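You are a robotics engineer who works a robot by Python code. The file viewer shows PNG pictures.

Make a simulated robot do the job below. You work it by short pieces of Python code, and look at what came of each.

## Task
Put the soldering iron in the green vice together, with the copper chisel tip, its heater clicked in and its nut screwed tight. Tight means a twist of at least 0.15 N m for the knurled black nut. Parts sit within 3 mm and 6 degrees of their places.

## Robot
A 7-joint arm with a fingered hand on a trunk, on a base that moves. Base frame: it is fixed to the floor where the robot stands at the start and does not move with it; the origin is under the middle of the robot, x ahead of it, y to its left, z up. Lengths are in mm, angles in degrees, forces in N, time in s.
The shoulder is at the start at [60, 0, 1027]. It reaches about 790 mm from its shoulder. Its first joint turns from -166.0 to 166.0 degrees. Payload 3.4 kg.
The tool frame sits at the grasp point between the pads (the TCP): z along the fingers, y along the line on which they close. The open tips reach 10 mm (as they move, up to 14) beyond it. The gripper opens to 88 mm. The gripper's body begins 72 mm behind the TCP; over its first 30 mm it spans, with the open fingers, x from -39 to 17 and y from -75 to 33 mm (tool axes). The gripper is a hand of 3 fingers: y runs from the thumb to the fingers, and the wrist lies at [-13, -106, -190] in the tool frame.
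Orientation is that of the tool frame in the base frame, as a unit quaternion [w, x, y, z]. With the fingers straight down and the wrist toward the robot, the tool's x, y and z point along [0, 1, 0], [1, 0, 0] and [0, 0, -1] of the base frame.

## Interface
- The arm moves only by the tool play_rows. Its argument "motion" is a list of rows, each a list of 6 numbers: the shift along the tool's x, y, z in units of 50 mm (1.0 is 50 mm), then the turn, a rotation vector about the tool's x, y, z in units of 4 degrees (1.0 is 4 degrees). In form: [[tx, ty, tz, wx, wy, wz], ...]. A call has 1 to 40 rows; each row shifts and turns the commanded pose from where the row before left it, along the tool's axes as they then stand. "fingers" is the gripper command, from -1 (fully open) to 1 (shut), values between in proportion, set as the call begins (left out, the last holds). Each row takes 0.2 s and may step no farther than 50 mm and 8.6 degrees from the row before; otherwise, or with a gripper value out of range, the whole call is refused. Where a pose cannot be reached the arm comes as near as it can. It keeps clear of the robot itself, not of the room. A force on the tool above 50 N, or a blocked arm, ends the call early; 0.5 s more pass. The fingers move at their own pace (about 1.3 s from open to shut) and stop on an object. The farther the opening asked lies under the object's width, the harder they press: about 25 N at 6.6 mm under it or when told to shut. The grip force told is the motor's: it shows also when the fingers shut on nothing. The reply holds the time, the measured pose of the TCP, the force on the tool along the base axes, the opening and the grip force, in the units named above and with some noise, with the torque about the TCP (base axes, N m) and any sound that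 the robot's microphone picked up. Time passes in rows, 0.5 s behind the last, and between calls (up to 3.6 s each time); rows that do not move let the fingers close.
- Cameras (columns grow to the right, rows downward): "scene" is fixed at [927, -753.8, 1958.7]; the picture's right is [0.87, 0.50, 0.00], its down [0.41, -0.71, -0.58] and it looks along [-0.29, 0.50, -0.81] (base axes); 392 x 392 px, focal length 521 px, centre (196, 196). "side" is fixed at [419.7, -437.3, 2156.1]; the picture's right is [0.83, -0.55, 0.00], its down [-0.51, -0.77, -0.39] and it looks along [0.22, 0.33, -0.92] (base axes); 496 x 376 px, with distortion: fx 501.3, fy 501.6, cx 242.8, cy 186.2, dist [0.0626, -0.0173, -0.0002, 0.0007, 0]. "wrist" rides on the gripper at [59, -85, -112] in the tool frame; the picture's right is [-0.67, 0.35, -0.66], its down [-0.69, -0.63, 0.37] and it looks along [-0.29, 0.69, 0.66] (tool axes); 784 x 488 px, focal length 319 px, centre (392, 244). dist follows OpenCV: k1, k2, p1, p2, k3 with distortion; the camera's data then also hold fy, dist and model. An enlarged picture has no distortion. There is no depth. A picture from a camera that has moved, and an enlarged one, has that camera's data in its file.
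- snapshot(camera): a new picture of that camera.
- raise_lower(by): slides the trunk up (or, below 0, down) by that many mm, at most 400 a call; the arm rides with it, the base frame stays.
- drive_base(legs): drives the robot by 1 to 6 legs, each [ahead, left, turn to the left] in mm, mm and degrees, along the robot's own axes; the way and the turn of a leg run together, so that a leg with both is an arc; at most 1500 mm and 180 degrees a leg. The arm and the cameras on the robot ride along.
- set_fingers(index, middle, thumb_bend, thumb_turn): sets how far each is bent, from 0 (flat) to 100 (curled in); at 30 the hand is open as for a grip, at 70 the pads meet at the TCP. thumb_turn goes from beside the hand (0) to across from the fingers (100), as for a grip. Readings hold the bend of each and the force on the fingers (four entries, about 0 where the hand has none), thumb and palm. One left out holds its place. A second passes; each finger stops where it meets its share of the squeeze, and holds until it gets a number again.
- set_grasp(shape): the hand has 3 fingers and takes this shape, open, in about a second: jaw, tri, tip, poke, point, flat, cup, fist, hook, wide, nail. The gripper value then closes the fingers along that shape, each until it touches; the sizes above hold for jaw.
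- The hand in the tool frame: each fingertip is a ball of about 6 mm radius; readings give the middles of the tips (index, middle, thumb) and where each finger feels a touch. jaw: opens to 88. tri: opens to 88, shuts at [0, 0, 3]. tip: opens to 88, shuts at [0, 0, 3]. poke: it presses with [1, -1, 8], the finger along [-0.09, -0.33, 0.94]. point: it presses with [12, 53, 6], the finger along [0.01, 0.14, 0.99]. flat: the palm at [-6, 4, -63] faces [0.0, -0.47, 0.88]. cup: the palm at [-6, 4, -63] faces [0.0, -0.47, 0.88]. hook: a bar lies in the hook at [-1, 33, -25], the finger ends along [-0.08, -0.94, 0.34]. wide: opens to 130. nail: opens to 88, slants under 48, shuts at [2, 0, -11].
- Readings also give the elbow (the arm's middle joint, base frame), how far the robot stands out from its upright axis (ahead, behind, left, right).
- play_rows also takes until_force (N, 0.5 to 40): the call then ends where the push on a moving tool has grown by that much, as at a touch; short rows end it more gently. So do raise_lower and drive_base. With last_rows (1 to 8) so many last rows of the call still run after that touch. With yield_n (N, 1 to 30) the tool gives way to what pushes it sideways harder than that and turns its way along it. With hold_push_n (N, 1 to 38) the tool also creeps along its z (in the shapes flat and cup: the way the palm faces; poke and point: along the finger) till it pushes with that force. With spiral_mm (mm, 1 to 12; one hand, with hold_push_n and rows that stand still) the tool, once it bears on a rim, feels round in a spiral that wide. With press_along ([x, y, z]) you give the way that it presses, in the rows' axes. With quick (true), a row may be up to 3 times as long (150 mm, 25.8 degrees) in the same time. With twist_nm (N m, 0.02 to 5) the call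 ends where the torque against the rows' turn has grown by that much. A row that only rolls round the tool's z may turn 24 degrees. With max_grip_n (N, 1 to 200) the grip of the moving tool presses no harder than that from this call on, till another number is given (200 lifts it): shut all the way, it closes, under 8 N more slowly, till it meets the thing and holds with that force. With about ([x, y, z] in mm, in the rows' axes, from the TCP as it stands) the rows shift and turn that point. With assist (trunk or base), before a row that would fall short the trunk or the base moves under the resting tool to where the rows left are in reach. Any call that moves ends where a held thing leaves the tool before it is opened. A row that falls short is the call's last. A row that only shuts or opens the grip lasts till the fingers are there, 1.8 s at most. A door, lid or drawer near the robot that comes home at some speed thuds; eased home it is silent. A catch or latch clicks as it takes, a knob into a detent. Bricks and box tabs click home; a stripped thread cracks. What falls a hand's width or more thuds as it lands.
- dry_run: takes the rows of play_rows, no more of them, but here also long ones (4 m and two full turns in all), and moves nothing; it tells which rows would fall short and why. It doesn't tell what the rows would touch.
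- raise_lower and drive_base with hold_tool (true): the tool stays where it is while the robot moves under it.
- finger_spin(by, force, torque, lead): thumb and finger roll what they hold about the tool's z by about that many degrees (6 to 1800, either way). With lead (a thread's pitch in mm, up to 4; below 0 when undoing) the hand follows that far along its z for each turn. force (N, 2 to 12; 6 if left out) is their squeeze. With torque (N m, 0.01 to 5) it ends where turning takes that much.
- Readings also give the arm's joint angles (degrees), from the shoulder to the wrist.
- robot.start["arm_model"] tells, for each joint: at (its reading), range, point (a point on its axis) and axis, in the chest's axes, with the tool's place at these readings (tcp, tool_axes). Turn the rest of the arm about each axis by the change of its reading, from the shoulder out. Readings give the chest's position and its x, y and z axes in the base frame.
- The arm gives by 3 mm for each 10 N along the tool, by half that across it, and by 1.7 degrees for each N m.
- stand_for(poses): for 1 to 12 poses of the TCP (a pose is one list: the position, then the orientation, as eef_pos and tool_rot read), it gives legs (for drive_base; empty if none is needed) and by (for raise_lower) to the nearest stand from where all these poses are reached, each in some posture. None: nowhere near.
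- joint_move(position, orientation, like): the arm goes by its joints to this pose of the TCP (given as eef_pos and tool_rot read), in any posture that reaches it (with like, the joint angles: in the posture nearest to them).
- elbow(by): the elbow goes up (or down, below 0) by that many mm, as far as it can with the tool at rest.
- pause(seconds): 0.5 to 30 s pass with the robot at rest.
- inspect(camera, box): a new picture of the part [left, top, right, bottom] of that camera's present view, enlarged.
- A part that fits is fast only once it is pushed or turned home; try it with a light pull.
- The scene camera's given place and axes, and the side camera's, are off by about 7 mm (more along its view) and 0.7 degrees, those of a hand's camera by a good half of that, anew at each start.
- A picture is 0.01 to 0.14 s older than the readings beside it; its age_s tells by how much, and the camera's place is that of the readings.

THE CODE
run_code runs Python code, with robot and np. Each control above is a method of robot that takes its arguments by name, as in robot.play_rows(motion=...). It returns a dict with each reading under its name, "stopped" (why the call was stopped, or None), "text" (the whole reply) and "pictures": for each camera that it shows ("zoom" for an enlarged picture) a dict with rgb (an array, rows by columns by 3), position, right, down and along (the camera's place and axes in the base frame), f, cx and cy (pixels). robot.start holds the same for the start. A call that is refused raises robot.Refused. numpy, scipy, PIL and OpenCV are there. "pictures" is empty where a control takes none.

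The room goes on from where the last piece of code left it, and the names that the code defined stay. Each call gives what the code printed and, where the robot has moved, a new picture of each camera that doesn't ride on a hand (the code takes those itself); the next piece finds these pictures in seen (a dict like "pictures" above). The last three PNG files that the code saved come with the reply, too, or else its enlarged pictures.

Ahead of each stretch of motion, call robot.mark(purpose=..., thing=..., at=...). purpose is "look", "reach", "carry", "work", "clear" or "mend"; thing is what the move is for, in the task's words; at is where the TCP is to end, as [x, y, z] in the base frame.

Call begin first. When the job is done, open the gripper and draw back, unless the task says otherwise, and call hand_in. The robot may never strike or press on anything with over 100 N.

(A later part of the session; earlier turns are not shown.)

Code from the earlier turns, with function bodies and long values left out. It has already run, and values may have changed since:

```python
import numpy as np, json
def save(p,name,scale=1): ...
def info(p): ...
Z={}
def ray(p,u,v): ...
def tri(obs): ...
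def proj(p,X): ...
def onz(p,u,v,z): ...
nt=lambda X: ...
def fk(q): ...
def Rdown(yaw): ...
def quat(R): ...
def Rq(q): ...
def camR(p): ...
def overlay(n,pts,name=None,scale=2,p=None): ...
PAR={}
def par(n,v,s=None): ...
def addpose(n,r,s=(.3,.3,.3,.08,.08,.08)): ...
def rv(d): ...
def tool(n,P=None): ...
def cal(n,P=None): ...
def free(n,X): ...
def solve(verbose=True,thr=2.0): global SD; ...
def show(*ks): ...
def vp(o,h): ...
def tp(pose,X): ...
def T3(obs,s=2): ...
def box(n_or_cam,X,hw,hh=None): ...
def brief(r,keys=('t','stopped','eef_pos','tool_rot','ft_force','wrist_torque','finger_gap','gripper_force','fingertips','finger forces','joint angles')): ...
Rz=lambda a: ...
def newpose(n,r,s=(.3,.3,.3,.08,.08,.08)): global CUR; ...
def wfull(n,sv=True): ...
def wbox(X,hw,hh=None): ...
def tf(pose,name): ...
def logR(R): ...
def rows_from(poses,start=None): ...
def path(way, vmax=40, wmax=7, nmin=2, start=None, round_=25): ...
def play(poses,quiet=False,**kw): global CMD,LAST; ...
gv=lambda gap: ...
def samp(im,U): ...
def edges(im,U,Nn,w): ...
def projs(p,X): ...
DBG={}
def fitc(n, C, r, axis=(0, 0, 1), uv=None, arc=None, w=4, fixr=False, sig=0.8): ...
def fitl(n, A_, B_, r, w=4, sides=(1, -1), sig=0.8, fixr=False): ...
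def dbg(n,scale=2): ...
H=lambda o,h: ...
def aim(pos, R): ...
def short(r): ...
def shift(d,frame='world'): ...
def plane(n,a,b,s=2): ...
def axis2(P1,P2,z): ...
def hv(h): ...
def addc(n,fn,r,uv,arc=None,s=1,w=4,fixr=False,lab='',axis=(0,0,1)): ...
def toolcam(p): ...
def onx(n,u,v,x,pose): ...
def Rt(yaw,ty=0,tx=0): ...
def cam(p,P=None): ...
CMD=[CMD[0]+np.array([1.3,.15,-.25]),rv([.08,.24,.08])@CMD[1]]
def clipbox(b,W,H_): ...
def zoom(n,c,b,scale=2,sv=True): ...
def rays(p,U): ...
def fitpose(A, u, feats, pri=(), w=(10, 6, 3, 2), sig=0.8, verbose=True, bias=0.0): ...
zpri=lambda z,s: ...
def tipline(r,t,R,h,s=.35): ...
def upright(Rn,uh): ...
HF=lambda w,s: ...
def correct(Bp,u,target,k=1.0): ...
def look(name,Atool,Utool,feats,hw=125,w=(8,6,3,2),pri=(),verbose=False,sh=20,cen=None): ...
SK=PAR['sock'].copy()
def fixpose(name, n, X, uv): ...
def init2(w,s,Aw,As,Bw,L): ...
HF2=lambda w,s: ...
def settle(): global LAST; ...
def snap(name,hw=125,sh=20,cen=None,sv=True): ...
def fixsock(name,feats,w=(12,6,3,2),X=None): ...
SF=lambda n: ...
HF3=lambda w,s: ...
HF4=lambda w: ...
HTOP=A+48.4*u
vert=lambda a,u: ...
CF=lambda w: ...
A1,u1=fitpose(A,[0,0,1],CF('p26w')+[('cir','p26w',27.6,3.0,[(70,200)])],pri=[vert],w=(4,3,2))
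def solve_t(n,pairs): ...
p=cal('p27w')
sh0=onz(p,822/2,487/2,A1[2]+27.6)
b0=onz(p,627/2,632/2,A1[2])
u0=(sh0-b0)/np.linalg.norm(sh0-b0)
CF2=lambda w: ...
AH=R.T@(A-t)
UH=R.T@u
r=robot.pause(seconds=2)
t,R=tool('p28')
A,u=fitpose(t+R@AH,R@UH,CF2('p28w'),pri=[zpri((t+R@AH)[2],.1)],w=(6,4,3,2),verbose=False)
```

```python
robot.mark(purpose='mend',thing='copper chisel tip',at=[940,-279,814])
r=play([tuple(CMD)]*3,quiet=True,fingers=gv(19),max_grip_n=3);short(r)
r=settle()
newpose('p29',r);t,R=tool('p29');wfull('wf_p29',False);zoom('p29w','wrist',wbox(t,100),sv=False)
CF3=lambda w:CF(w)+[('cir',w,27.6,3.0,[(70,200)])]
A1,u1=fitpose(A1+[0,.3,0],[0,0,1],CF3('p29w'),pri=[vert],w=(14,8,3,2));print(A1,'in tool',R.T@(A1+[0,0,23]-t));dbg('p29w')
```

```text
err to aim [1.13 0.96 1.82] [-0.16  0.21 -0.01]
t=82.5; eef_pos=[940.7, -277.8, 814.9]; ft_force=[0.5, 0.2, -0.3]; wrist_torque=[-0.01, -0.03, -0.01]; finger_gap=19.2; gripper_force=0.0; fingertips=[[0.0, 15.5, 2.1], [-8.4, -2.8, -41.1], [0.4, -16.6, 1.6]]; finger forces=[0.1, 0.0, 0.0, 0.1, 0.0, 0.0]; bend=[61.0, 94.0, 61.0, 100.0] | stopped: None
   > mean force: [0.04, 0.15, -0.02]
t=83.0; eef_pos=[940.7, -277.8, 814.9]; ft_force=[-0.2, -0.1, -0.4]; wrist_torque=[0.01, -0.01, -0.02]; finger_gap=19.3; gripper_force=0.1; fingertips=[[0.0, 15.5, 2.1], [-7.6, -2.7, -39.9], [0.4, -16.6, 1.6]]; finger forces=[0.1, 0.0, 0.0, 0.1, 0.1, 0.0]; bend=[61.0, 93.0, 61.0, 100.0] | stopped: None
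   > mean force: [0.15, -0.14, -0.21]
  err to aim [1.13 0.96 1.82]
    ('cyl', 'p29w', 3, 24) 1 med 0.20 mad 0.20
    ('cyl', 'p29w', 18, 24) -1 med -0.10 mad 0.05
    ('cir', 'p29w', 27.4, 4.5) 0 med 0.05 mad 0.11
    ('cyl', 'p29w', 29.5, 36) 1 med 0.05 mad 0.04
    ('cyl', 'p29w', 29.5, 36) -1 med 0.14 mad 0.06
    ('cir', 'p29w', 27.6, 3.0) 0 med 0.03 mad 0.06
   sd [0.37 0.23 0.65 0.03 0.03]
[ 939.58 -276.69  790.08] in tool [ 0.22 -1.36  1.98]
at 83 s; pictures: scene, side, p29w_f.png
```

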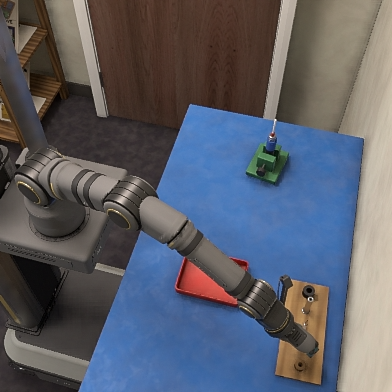

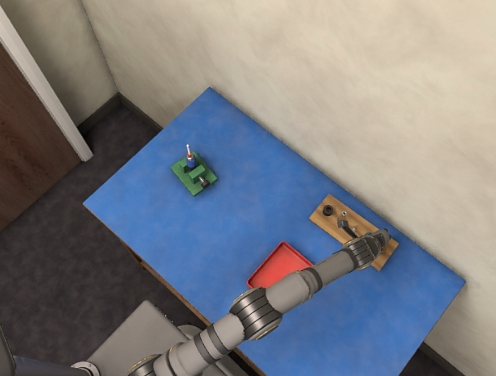

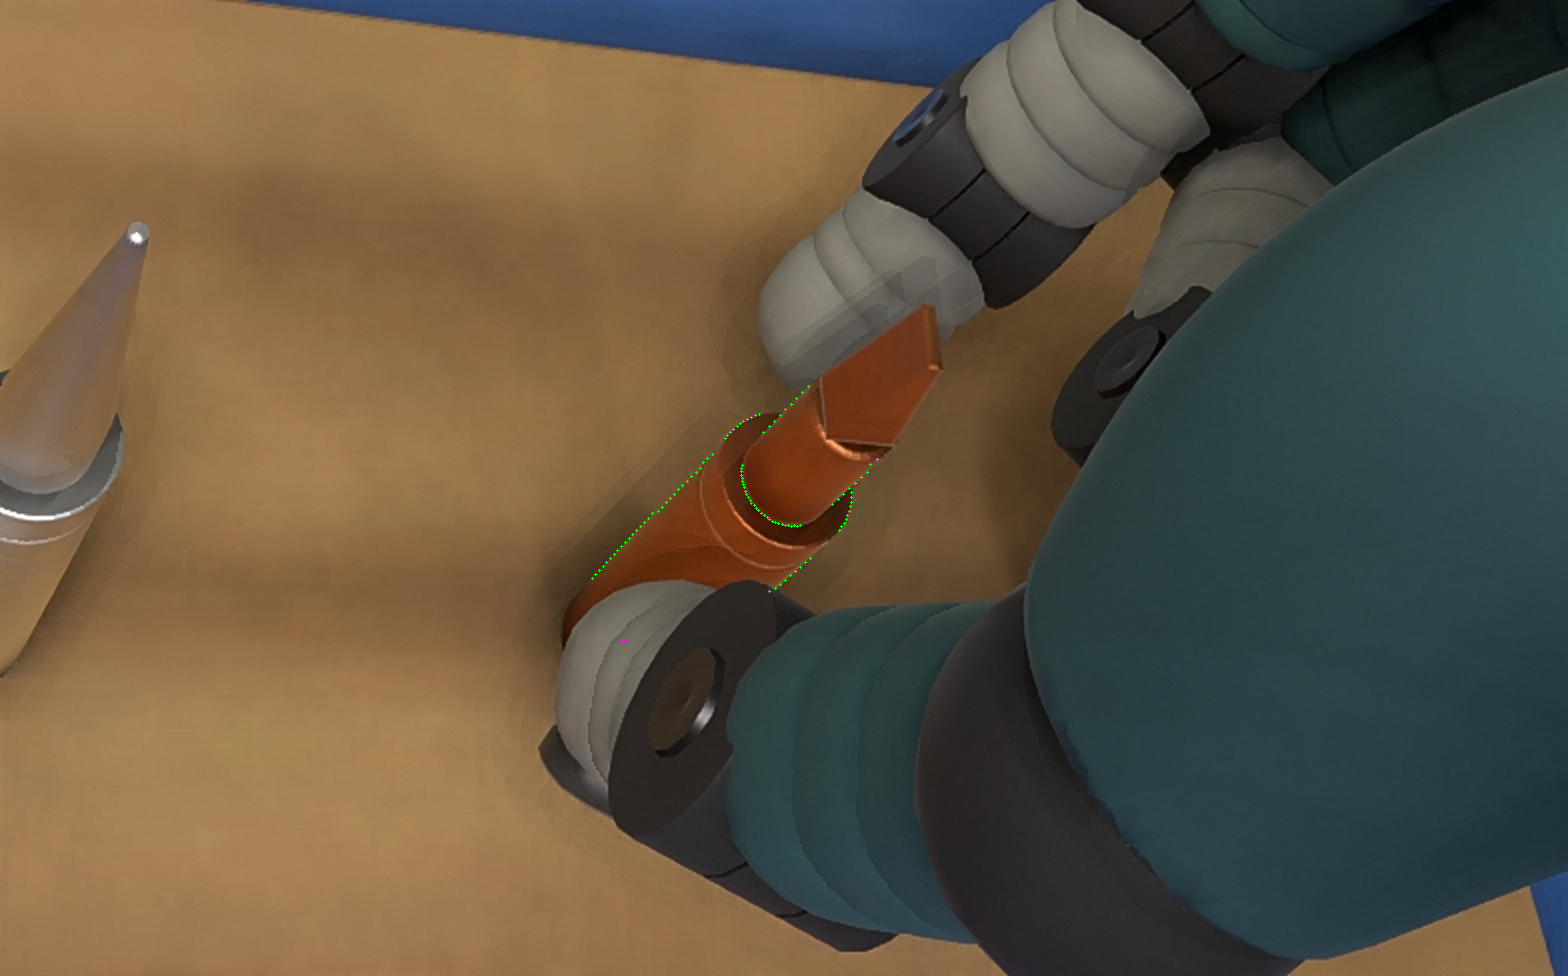

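```python
def at_tips(A,u,t,R,z=2.4):
    a=R.T@(A-t);v=R.T@u;s=(z-a[2])/v[2];return a+v*s,s
print(at_tips(A1,np.array([0,0,1.]),t,R))
d=CMD[1]@np.array([-.7,-.2,0]);d[2]=0;p0=CMD[0].copy()
r=play([(p0+d*k,CMD[1]) for k in(.5,1,1)],quiet=True);short(r)
newpose('p30',r);t,R=tool('p30');wfull('wf_p30',False);zoom('p30w','wrist',wbox(t,100),sv=False)
A1,u1=fitpose(A1,[0,0,1],CF3('p30w'),pri=[vert],w=(14,8,3,2));print(A1,at_tips(A1,u1,t,R));dbg('p30w')
```

```text
(array([ 0.09, -1.36,  2.4 ]), np.float64(22.556396828664983))
  err to aim [-0.    1.25  1.42] [-0.16  0.21 -0.01]
t=83.8; eef_pos=[939.2, -278.1, 814.5]; ft_force=[-0.5, -0.4, 0.1]; wrist_torque=[-0.02, -0.04, -0.02]; finger_gap=19.3; gripper_force=0.1; fingertips=[[0.0, 15.5, 2.1], [-7.6, -2.7, -39.9], [0.4, -16.6, 1.6]]; finger forces=[0.0, 0.0, 0.0, 0.0, 0.0, 0.0]; bend=[61.0, 93.0, 61.0, 100.0] | stopped: None
    ('cyl', 'p30w', 3, 24) 1 med 0.07 mad 0.39
    ('cyl', 'p30w', 18, 24) -1 med -0.13 mad 0.06
    ('cir', 'p30w', 27.4, 4.5) 0 med 0.02 mad 0.12
    ('cyl', 'p30w', 29.5, 36) 1 med 0.16 mad 0.02
    ('cyl', 'p30w', 29.5, 36) -1 med 0.12 mad 0.10
    ('cir', 'p30w', 27.6, 3.0) 0 med 0.05 mad 0.06
   sd [0.39 0.23 0.68 0.03 0.03]
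[ 938.24 -276.26  789.45] (array([ 0.88, -1.4 ,  2.4 ]), np.float64(23.010044891388034))
at 84 s; pictures: scene, side, p30w_f.png
```

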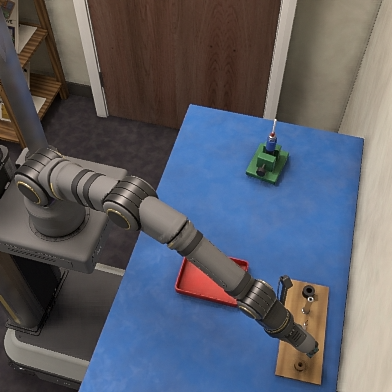

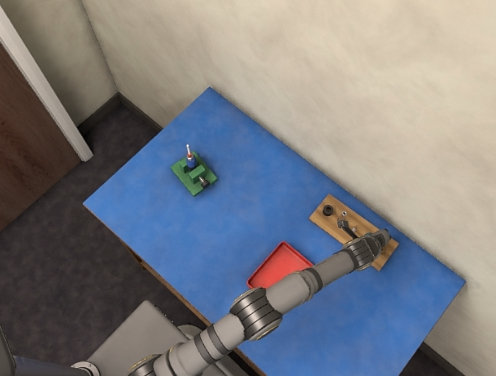

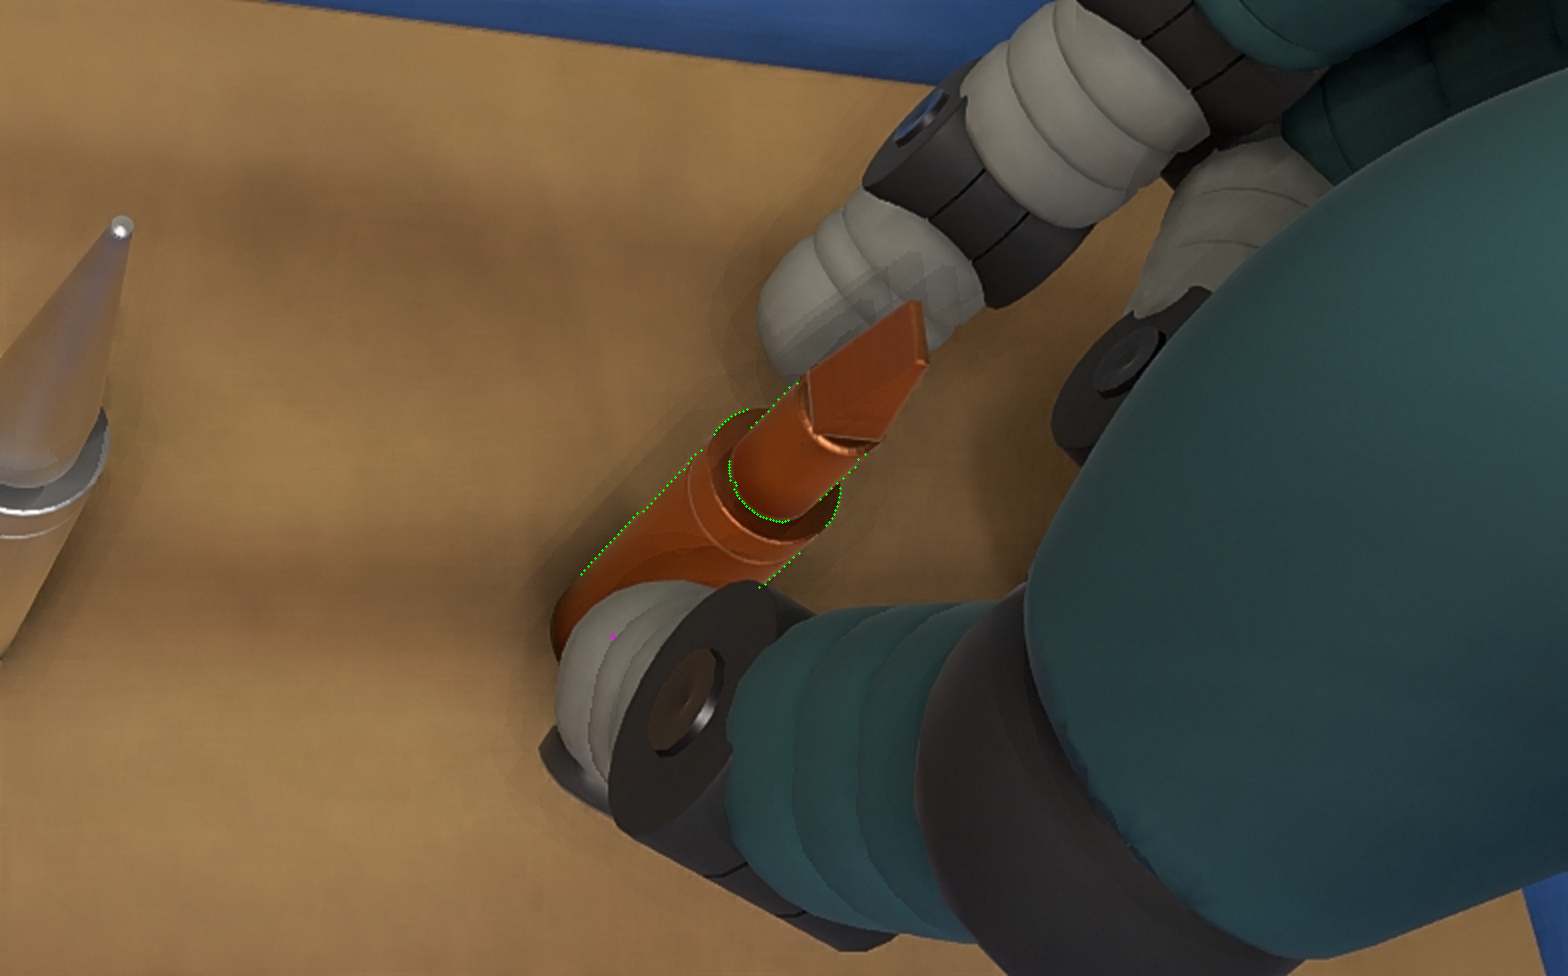

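```python
r=play([tuple(CMD)]*7,quiet=True,fingers=1,max_grip_n=3);short(r)
newpose('p31',r);t2,R2=tool('p31');wfull('wf_p31',False);zoom('p31w','wrist',wbox(t2,100),sv=False)
AH=R.T@(A1-t);UH=R.T@u1;t,R=t2,R2
A,u=fitpose(t+R@AH,R@UH,CF2('p31w'),pri=[zpri((t+R@AH)[2]+.1,.1)],w=(14,8,4,2));print(u,at_tips(A,u,t,R),R.T@u);dbg('p31w')
```

```text
err to aim [-0.    1.05  1.62] [-0.16  0.21 -0.01]
t=86.0; eef_pos=[939.2, -278.3, 814.7]; ft_force=[-0.8, -0.5, 0.3]; wrist_torque=[0.0, 0.02, -0.02]; finger_gap=0.0; gripper_force=3.3; fingertips=[[1.5, 6.5, 4.3], [-8.5, -3.2, -43.7], [0.2, -10.0, 3.2]]; finger forces=[3.8, 0.1, 0.0, 0.0, 3.4, 0.0]; bend=[65.0, 97.0, 68.0, 100.0] | stopped: None
   > mean force: [0.2, -0.21, 0.26]
   > touch: [[0.6, 2.8, 4.0], -, [0.7, -5.0, 3.4]]
    ('cyl', 'p31w', 19, 25) 1 med -0.34 mad 0.80
    ('cir', 'p31w', 27.4, 4.5) 0 med 0.09 mad 0.20
    ('cyl', 'p31w', 30, 36) 1 med 0.34 mad 0.43
    ('cyl', 'p31w', 33, 36.5) -1 med 1.89 mad 0.00
    ('cir', 'p31w', 0.3, 4.5) 0 med 0.00 mad 0.09
   sd [0.13 0.07 0.1  0.36 0.56]
[ 0.12 -0.05  0.99] (array([0.27, 0.65, 2.4 ]), np.float64(22.918642475202493)) [ 0.27  0.13 -0.95]
at 86 s; pictures: scene, side, p31w_f.png
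```

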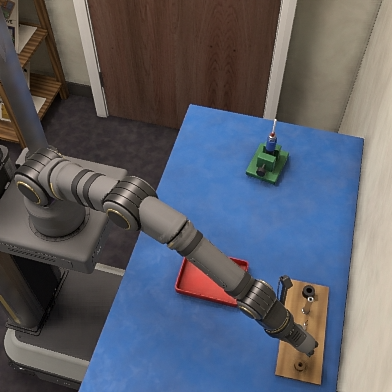

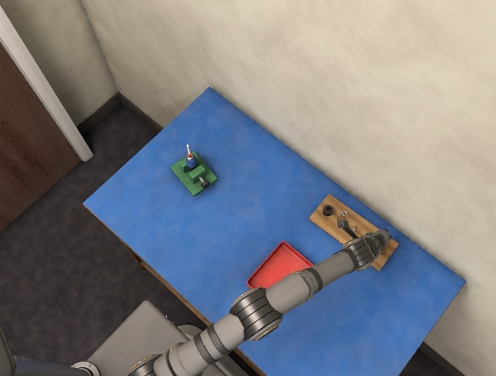

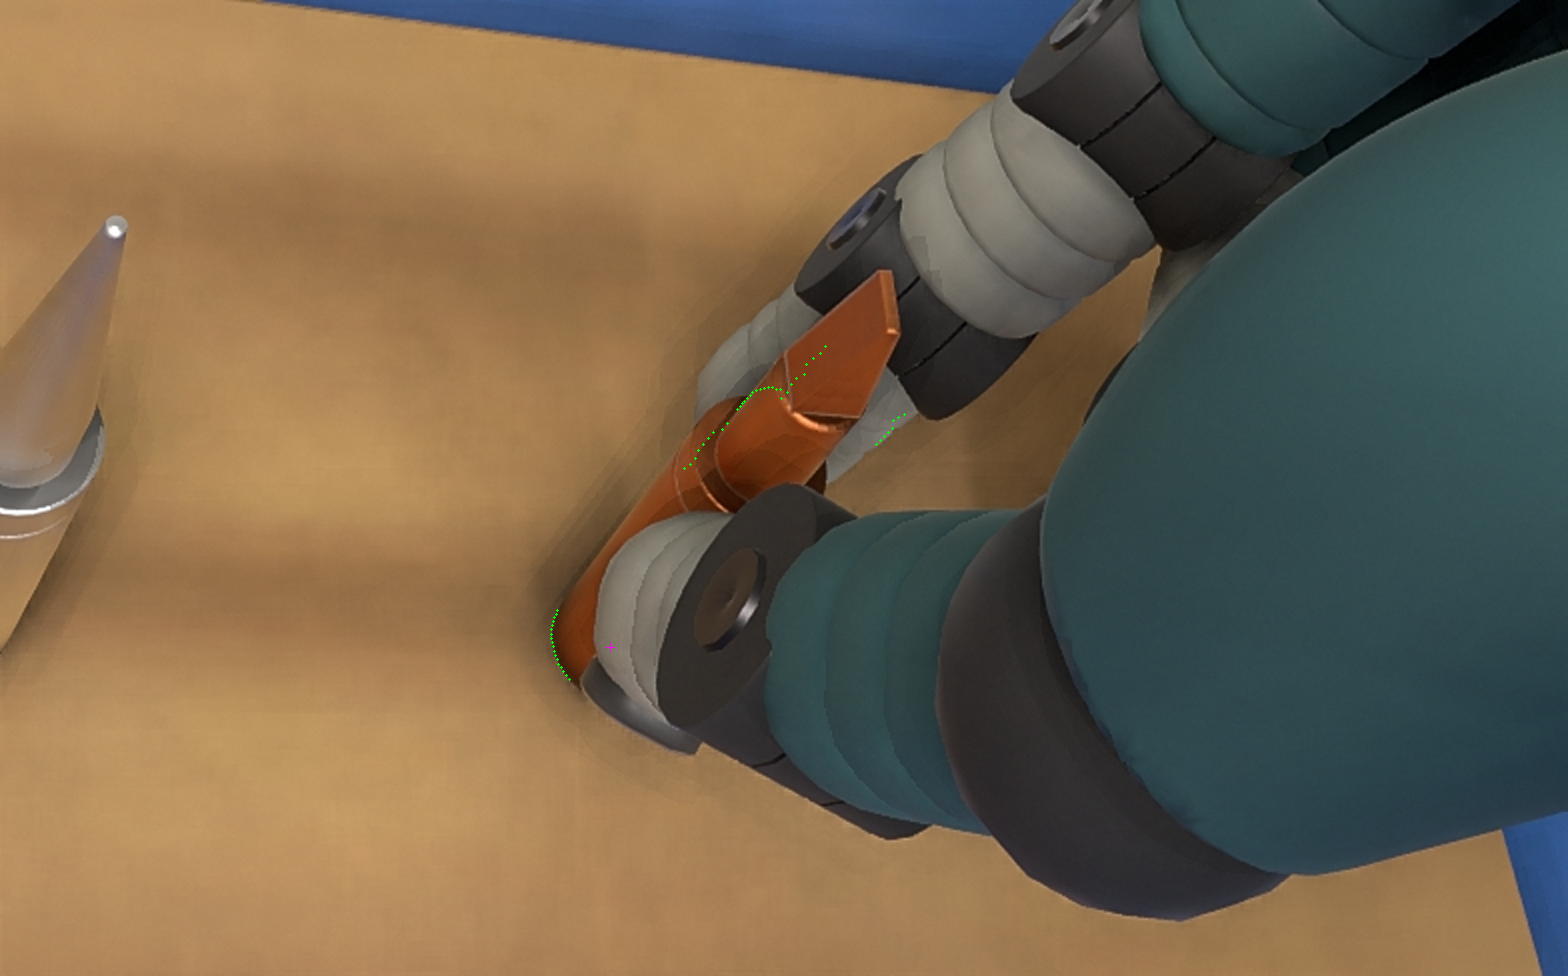

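```python
p=cal('p31w');z0=(t+R@AH)[2];sh0=onz(p,762/2,460/2,z0+27.6);b0=onz(p,612/2,640/2,z0);u0=(sh0-b0)/np.linalg.norm(sh0-b0)
CF2=lambda w:[('cyl',w,3,25,4.5,(1,)),('cir',w,27.4,4.5,[(215,255)]),('cyl',w,30.5,36,3.0,(1,-1)),('cir',w,27.6,3.0,[(130,200)]),('cir',w,.3,4.5,[(140,215)])]
A,u=fitpose(b0,u0,CF2('p31w'),pri=[zpri(z0+.1,.1)],w=(6,4,3,2));print(u,at_tips(A,u,t,R,3.5),R.T@u);dbg('p31w')
```

```text
('cyl', 'p31w', 3, 25) 1 med 0.04 mad 0.13
    ('cir', 'p31w', 27.4, 4.5) 0 med 0.13 mad 0.20
    ('cyl', 'p31w', 30.5, 36) 1 med 0.03 mad 0.11
    ('cyl', 'p31w', 30.5, 36) -1 med -0.21 mad 0.17
    ('cir', 'p31w', 27.6, 3.0) 0 med 0.06 mad 0.04
    ('cir', 'p31w', 0.3, 4.5) 0 med -0.00 mad 0.05
   sd [0.09 0.04 0.1  0.1  0.19]
[0.04 0.04 1.  ] (array([ 1.51, -1.3 ,  3.5 ]), np.float64(22.076068656139608)) [ 0.34  0.02 -0.94]
at 86 s; pictures: p31w_f.png
```

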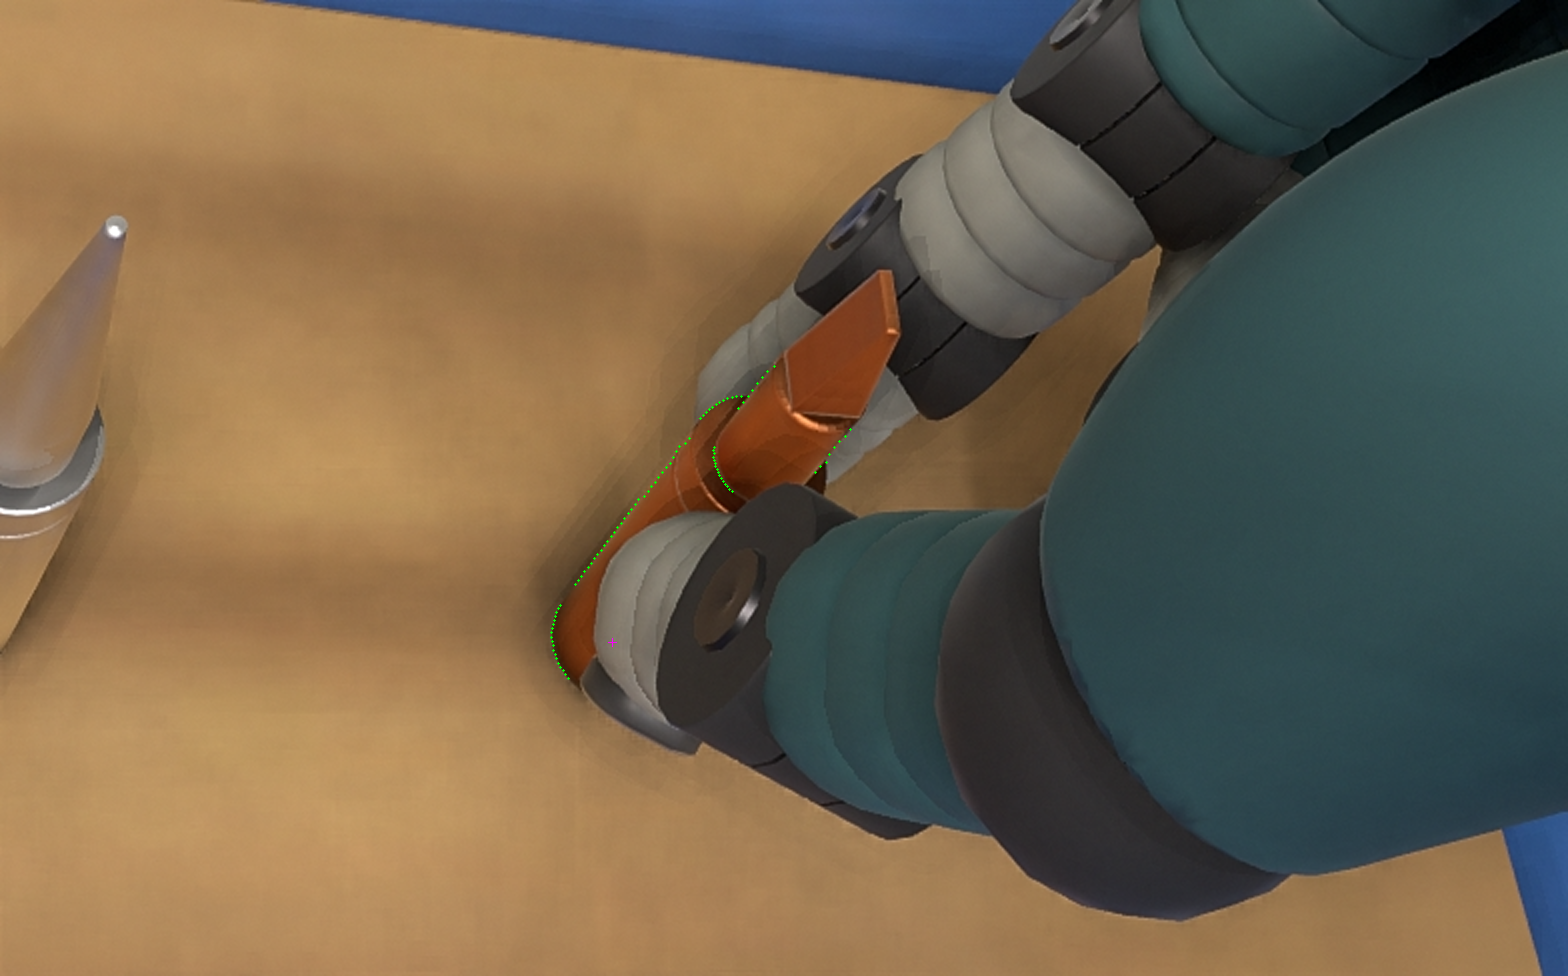

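```python
AH=R.T@(A-t);UH=R.T@u
RV=upright(Rt(20,17),UH);g=HTOP+[0,0,18]-RV@AH;print(g)
robot.mark(purpose='carry',thing='copper chisel tip',at=[float(x) for x in g-[0,0,43]])
p0=CMD[0].copy();Rc=CMD[1]
way=path([(p0+[0,0,40],Rc),(p0+[-25,5,100],Rc),(np.array([790,-70,1010]),Rt(4,17)),(g+[14,-22,8],RV),(g,RV)],vmax=32,round_=14);way+=[way[-1]];print(len(way))
r=play(way,quiet=True);short(r)
t,R=snap('p32',hw=135,cen=SK+[0,0,62],sh=35)
```

```text
[ 643.07  168.54 1013.42]
29
  err to aim [-0.17  2.66 -0.12] [-0.49 -0.07 -0.13]
t=92.5; eef_pos=[642.9, 171.2, 1013.3]; ft_force=[0.3, 0.3, -0.4]; wrist_torque=[0.01, 0.03, 0.02]; finger_gap=0.0; gripper_force=2.7; fingertips=[[1.5, 6.5, 4.3], [-8.5, -3.2, -43.7], [0.2, -10.0, 3.2]]; finger forces=[3.5, 0.1, 0.0, 0.0, 3.1, 0.1]; bend=[66.0, 97.0, 68.0, 100.0] | stopped: None
   > touch: [[1.8, 2.2, 3.8], -, [1.9, -5.1, 3.5]]
at 93 s; pictures: scene, side, p32w.png, p32s.png
```

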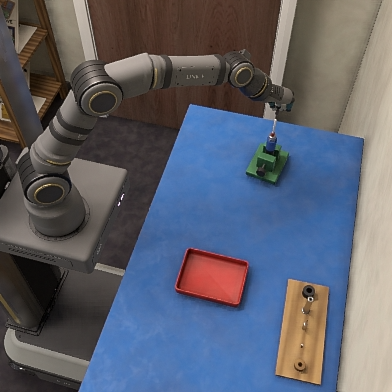

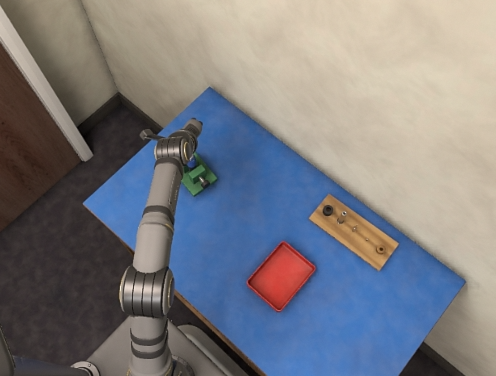

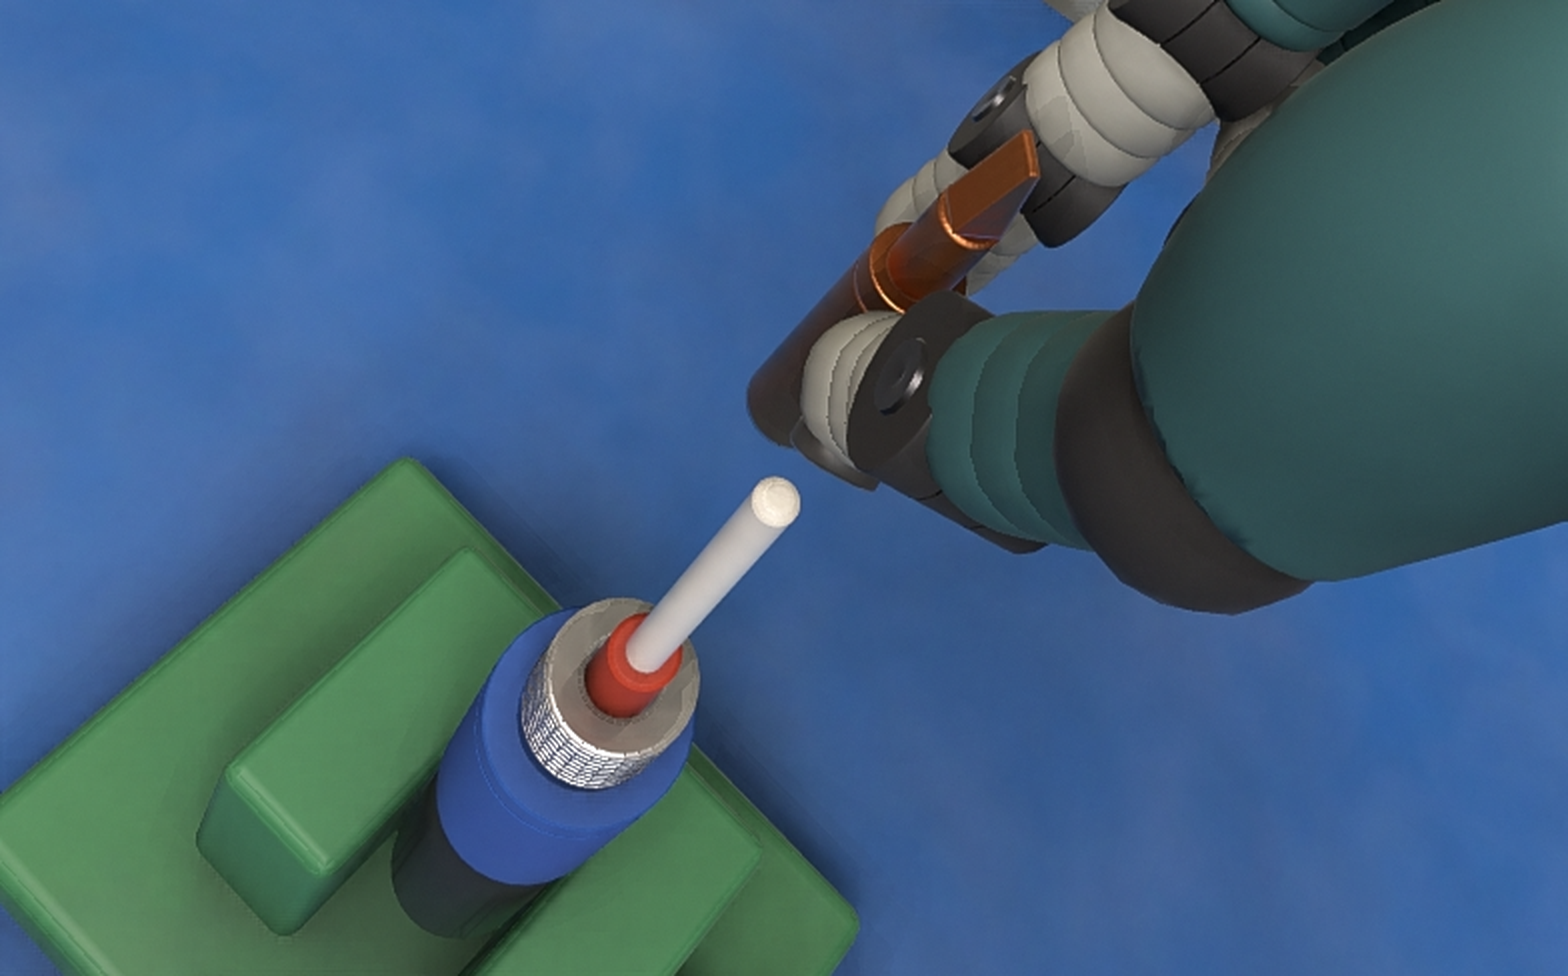

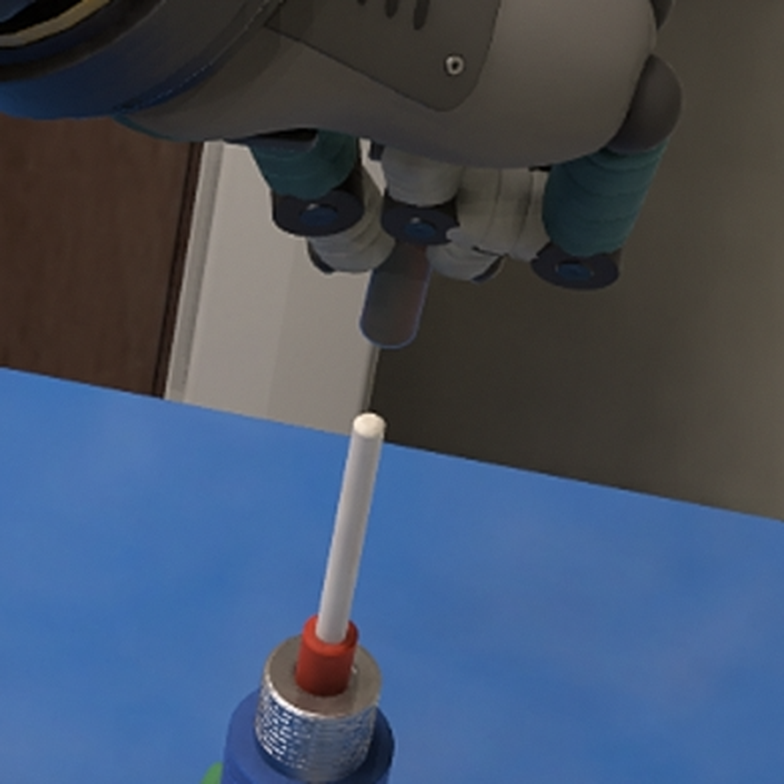

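```python
HA=HTOP-[0,0,48.4]
HR=lambda n:[('cyl',n,-42,-6,2.5,(1,-1)),('cir',n,-.7,2.5,[(250,20)]),('cir',n,-48.4,2.5,[(70,200)])]
def heatfix(name,feats=HR,full=True):
    n=name+'w';p=cal(n);d=HTOP-p['position'];d/=np.linalg.norm(d)
    a,u_=fitpose(HTOP,[0,0,1],feats(n),pri=[lambda a,u:u[:2]/.003,lambda a,u:((a-HTOP)@d)/(1.0 if full else .01)],w=(14,8,3,2),verbose=True)
    PAR['pose_'+name][:3]+=HTOP-a;print('pose fix',HTOP-a,u_)
    a2,_=fitpose(HTOP,[0,0,1],[('cyl',name+'s',-40,-10,2.52,(1,-1))],pri=[vert,zpri(HTOP[2],.01)],w=(5,3),verbose=False);print('scene rod off',(a2-HTOP)@Z[name+'s']['right'])
heatfix('p32');t,R=tool('p32')
CF4=lambda w,s:CF2(w)+[('cyl',s,2,14,4.5,(1,-1)),('cir',s,.3,4.5,[(30,150)])]
A,u=fitpose(t+R@AH,R@UH,CF4('p32w','p32s'),w=(12,8,4,2));print(u,'in tool',R.T@(A-t),R.T@u,'was',AH,UH,'bottom-heater top',A-HTOP);dbg('p32w');dbg('p32s',3)
```

```text
('cyl', 'p32w', -42, -6) 1 med -0.11 mad 0.03
    ('cyl', 'p32w', -42, -6) -1 med -0.13 mad 0.03
    ('cir', 'p32w', -0.7, 2.5) 0 med 0.02 mad 0.07
    ('cir', 'p32w', -48.4, 2.5) 0 med 0.00 mad 0.10
   sd [0.69 0.09 1.27 0.1  0.25]
pose fix [-0.77  0.4   0.17] [0.01 0.   1.  ]
scene rod off -1.0494807136060347
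    ('cyl', 'p32w', 3, 25) 1 med -0.25 mad 0.11
    ('cir', 'p32w', 27.4, 4.5) 0 med 0.50 mad 0.63
    ('cyl', 'p32w', 30.5, 36) 1 med 0.09 mad 0.34
    ('cyl', 'p32w', 30.5, 36) -1 med 0.00 mad 0.22
    ('cir', 'p32w', 27.6, 3.0) 0 med 0.35 mad 0.44
    ('cir', 'p32w', 0.3, 4.5) 0 med 0.18 mad 0.08
    ('cyl', 'p32s', 2, 14) 1 med -0.24 mad 0.30
    ('cyl', 'p32s', 2, 14) -1 med 0.24 mad 0.35
    ('cir', 'p32s', 0.3, 4.5) 0 med -0.42 mad 0.28
   sd [0.07 0.06 0.11 0.15 0.26]
[ 0.01 -0.04  1.  ] in tool [-4.57 -1.49 26.48] [ 0.29  0.02 -0.96] was [-5.92 -1.84 24.28] [ 0.34  0.02 -0.94] bottom-heater top [-1.22  4.88 16.41]
at 93 s; pictures: p32w_f.png, p32s_f.png
```

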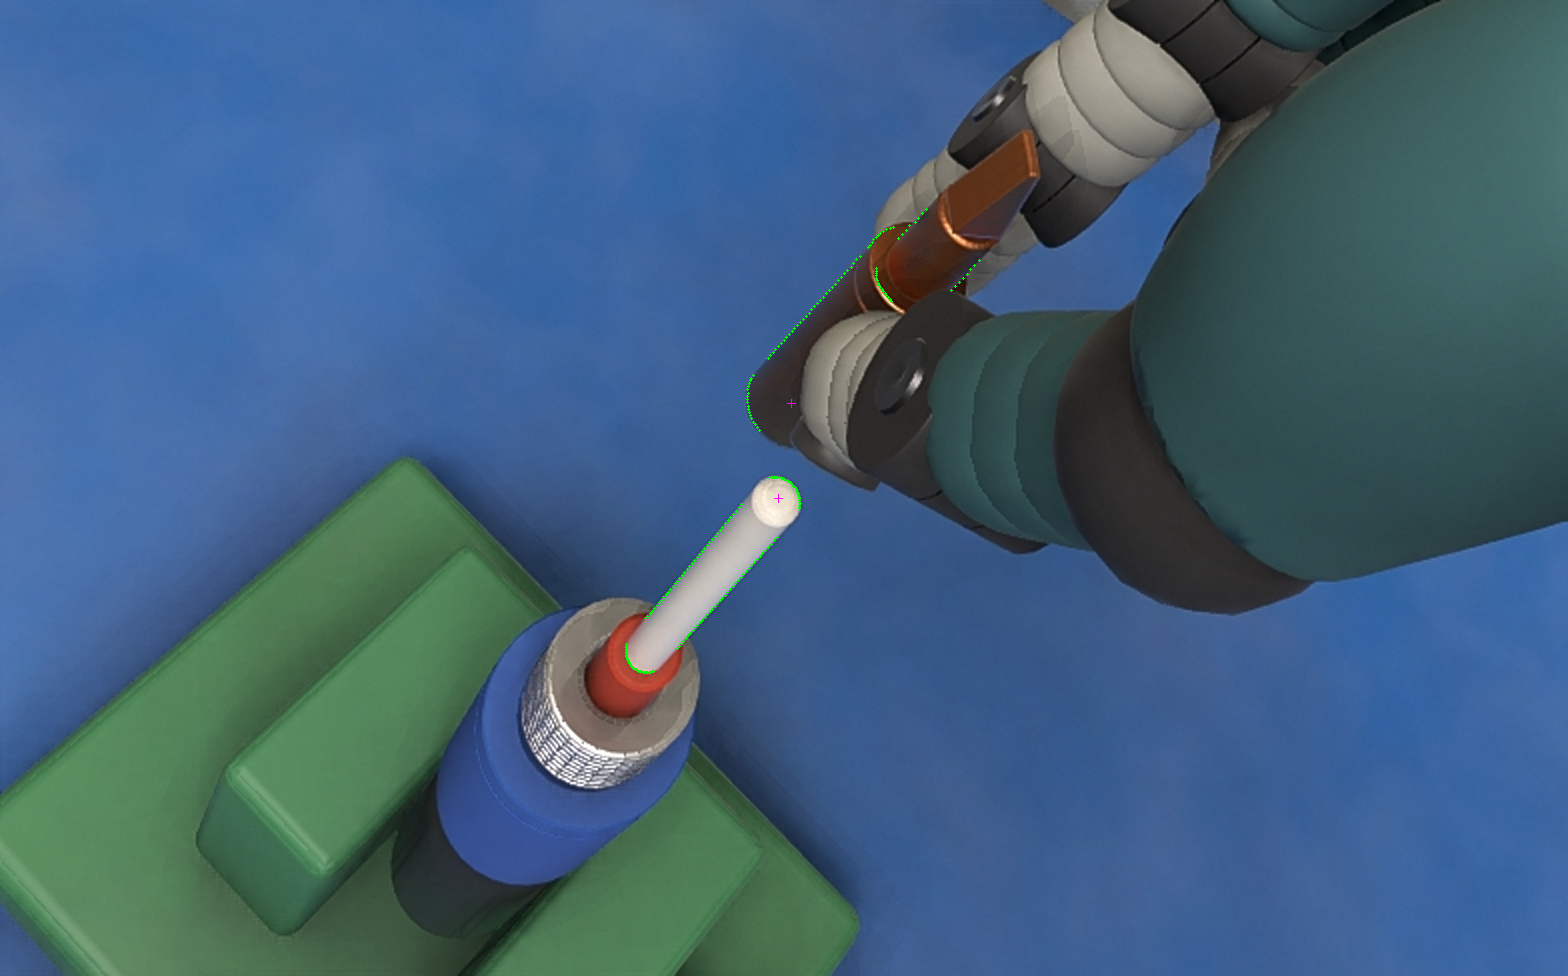

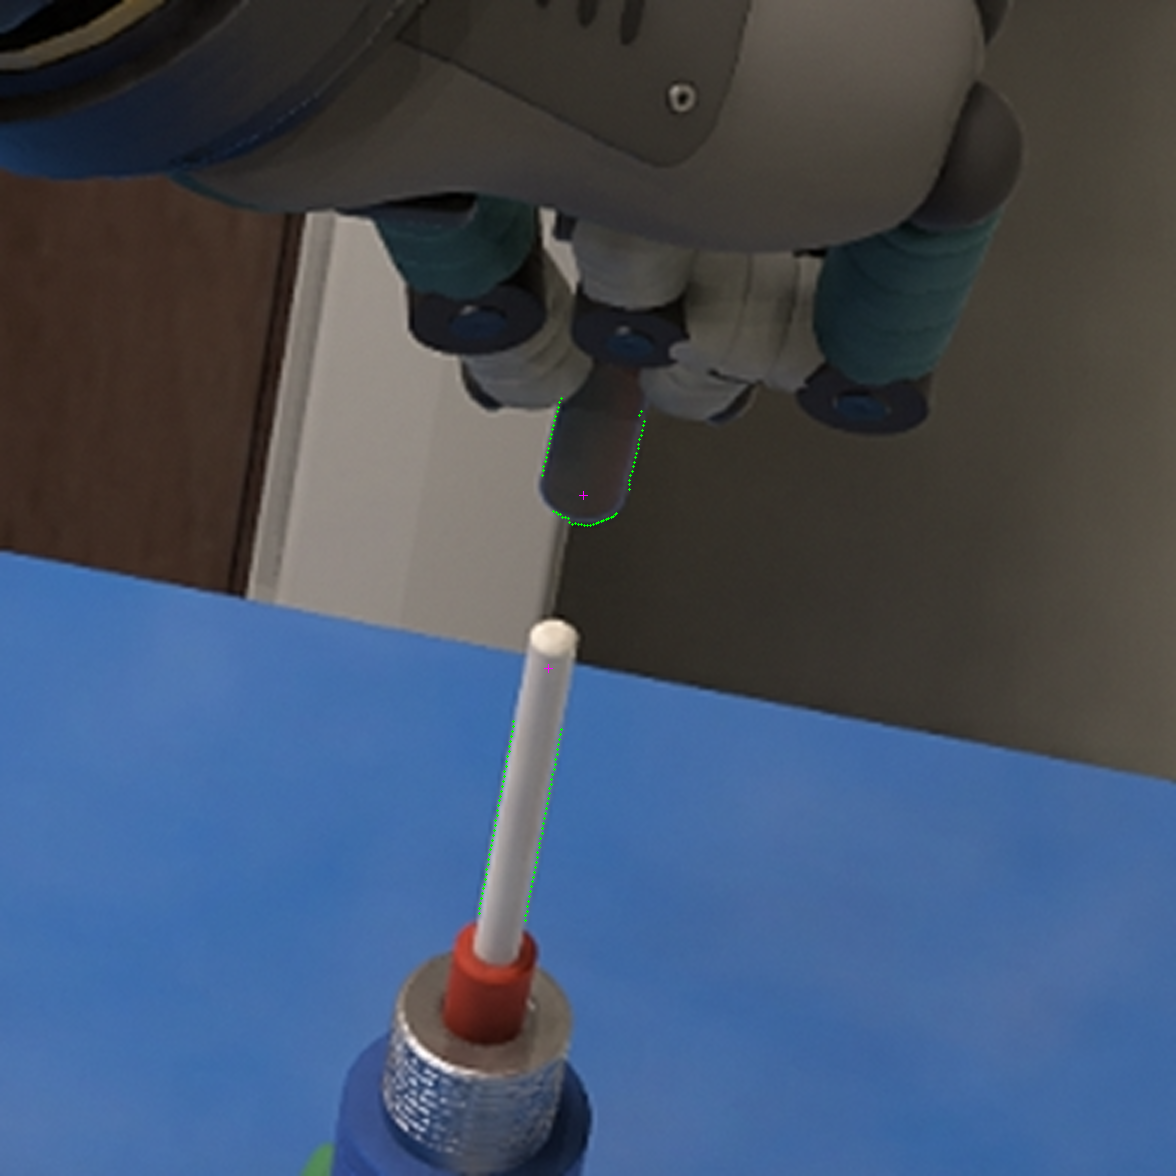

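```python
def scenefix(name,X=None,h=(-40,-10),r=2.52):
    # removes the scene picture's sideways offset against the known rod
    n=name+'s';X=HTOP if X is None else X;a,b,rr,e=fitl(n,X+[0,0,h[0]],X+[0,0,h[1]],r,w=4);p=cal(n)
    d=((a-proj(p,X+[0,0,h[0]]))+(b-proj(p,X+[0,0,h[1]])))/2;print('scene offset px',d,round(rr,2));Z[n]['cx']+=d[0];Z[n]['cy']+=d[1]
scenefix('p32')
c=fitc('p32s',HTOP-[0,0,.7],2.5,arc=[(200,340)],fixr=True,w=3)[0];print('top in scene',c-proj(cal('p32s'),HTOP-[0,0,.7]))
CF4=lambda w,s:[('cyl',w,3,25,4.5,(1,)),('cyl',w,31.5,36,3.0,(1,-1)),('cir',w,.3,4.5,[(100,215)]),('cyl',s,2,14,4.5,(1,-1)),('cir',s,.3,4.5,[(30,150)])]
A,u=fitpose(A,u,CF4('p32w','p32s'),w=(4,3,2));print(u,'in tool',R.T@(A-t),R.T@u,'bottom-heater top',A-HTOP);dbg('p32w');DBG.pop('p32s')
print([ (h,proj(cal('p32w'),A+h*u)*2) for h in(27.6,29,30,48.4,50)])
```

```text
scene offset px [-0.24 -0.04] 2.53
top in scene [ 0.63 -1.15]
    ('cyl', 'p32w', 3, 25) 1 med -0.08 mad 0.05
    ('cyl', 'p32w', 31.5, 36) 1 med 0.08 mad 0.04
    ('cyl', 'p32w', 31.5, 36) -1 med -0.10 mad 0.05
    ('cir', 'p32w', 0.3, 4.5) 0 med 0.07 mad 0.12
    ('cyl', 'p32s', 2, 14) 1 med 0.00 mad 0.20
    ('cyl', 'p32s', 2, 14) -1 med 0.06 mad 0.11
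    ('cir', 'p32s', 0.3, 4.5) 0 med -0.11 mad 0.29
   sd [0.08 0.05 0.1  0.13 0.74]
[ 0.07 -0.04  1.  ] in tool [-4.49 -1.7  26.4 ] [ 0.27  0.08 -0.96] bottom-heater top [-1.43  4.84 16.51]
[(27.6, array([920.5 , 269.37])), (29, array([927.89, 261.65])), (30, array([933.22, 256.09])), (48.4, array([1040.09,  144.49])), (50, array([1050.25,  133.88]))]
at 93 s; pictures: p32w_f.png
```

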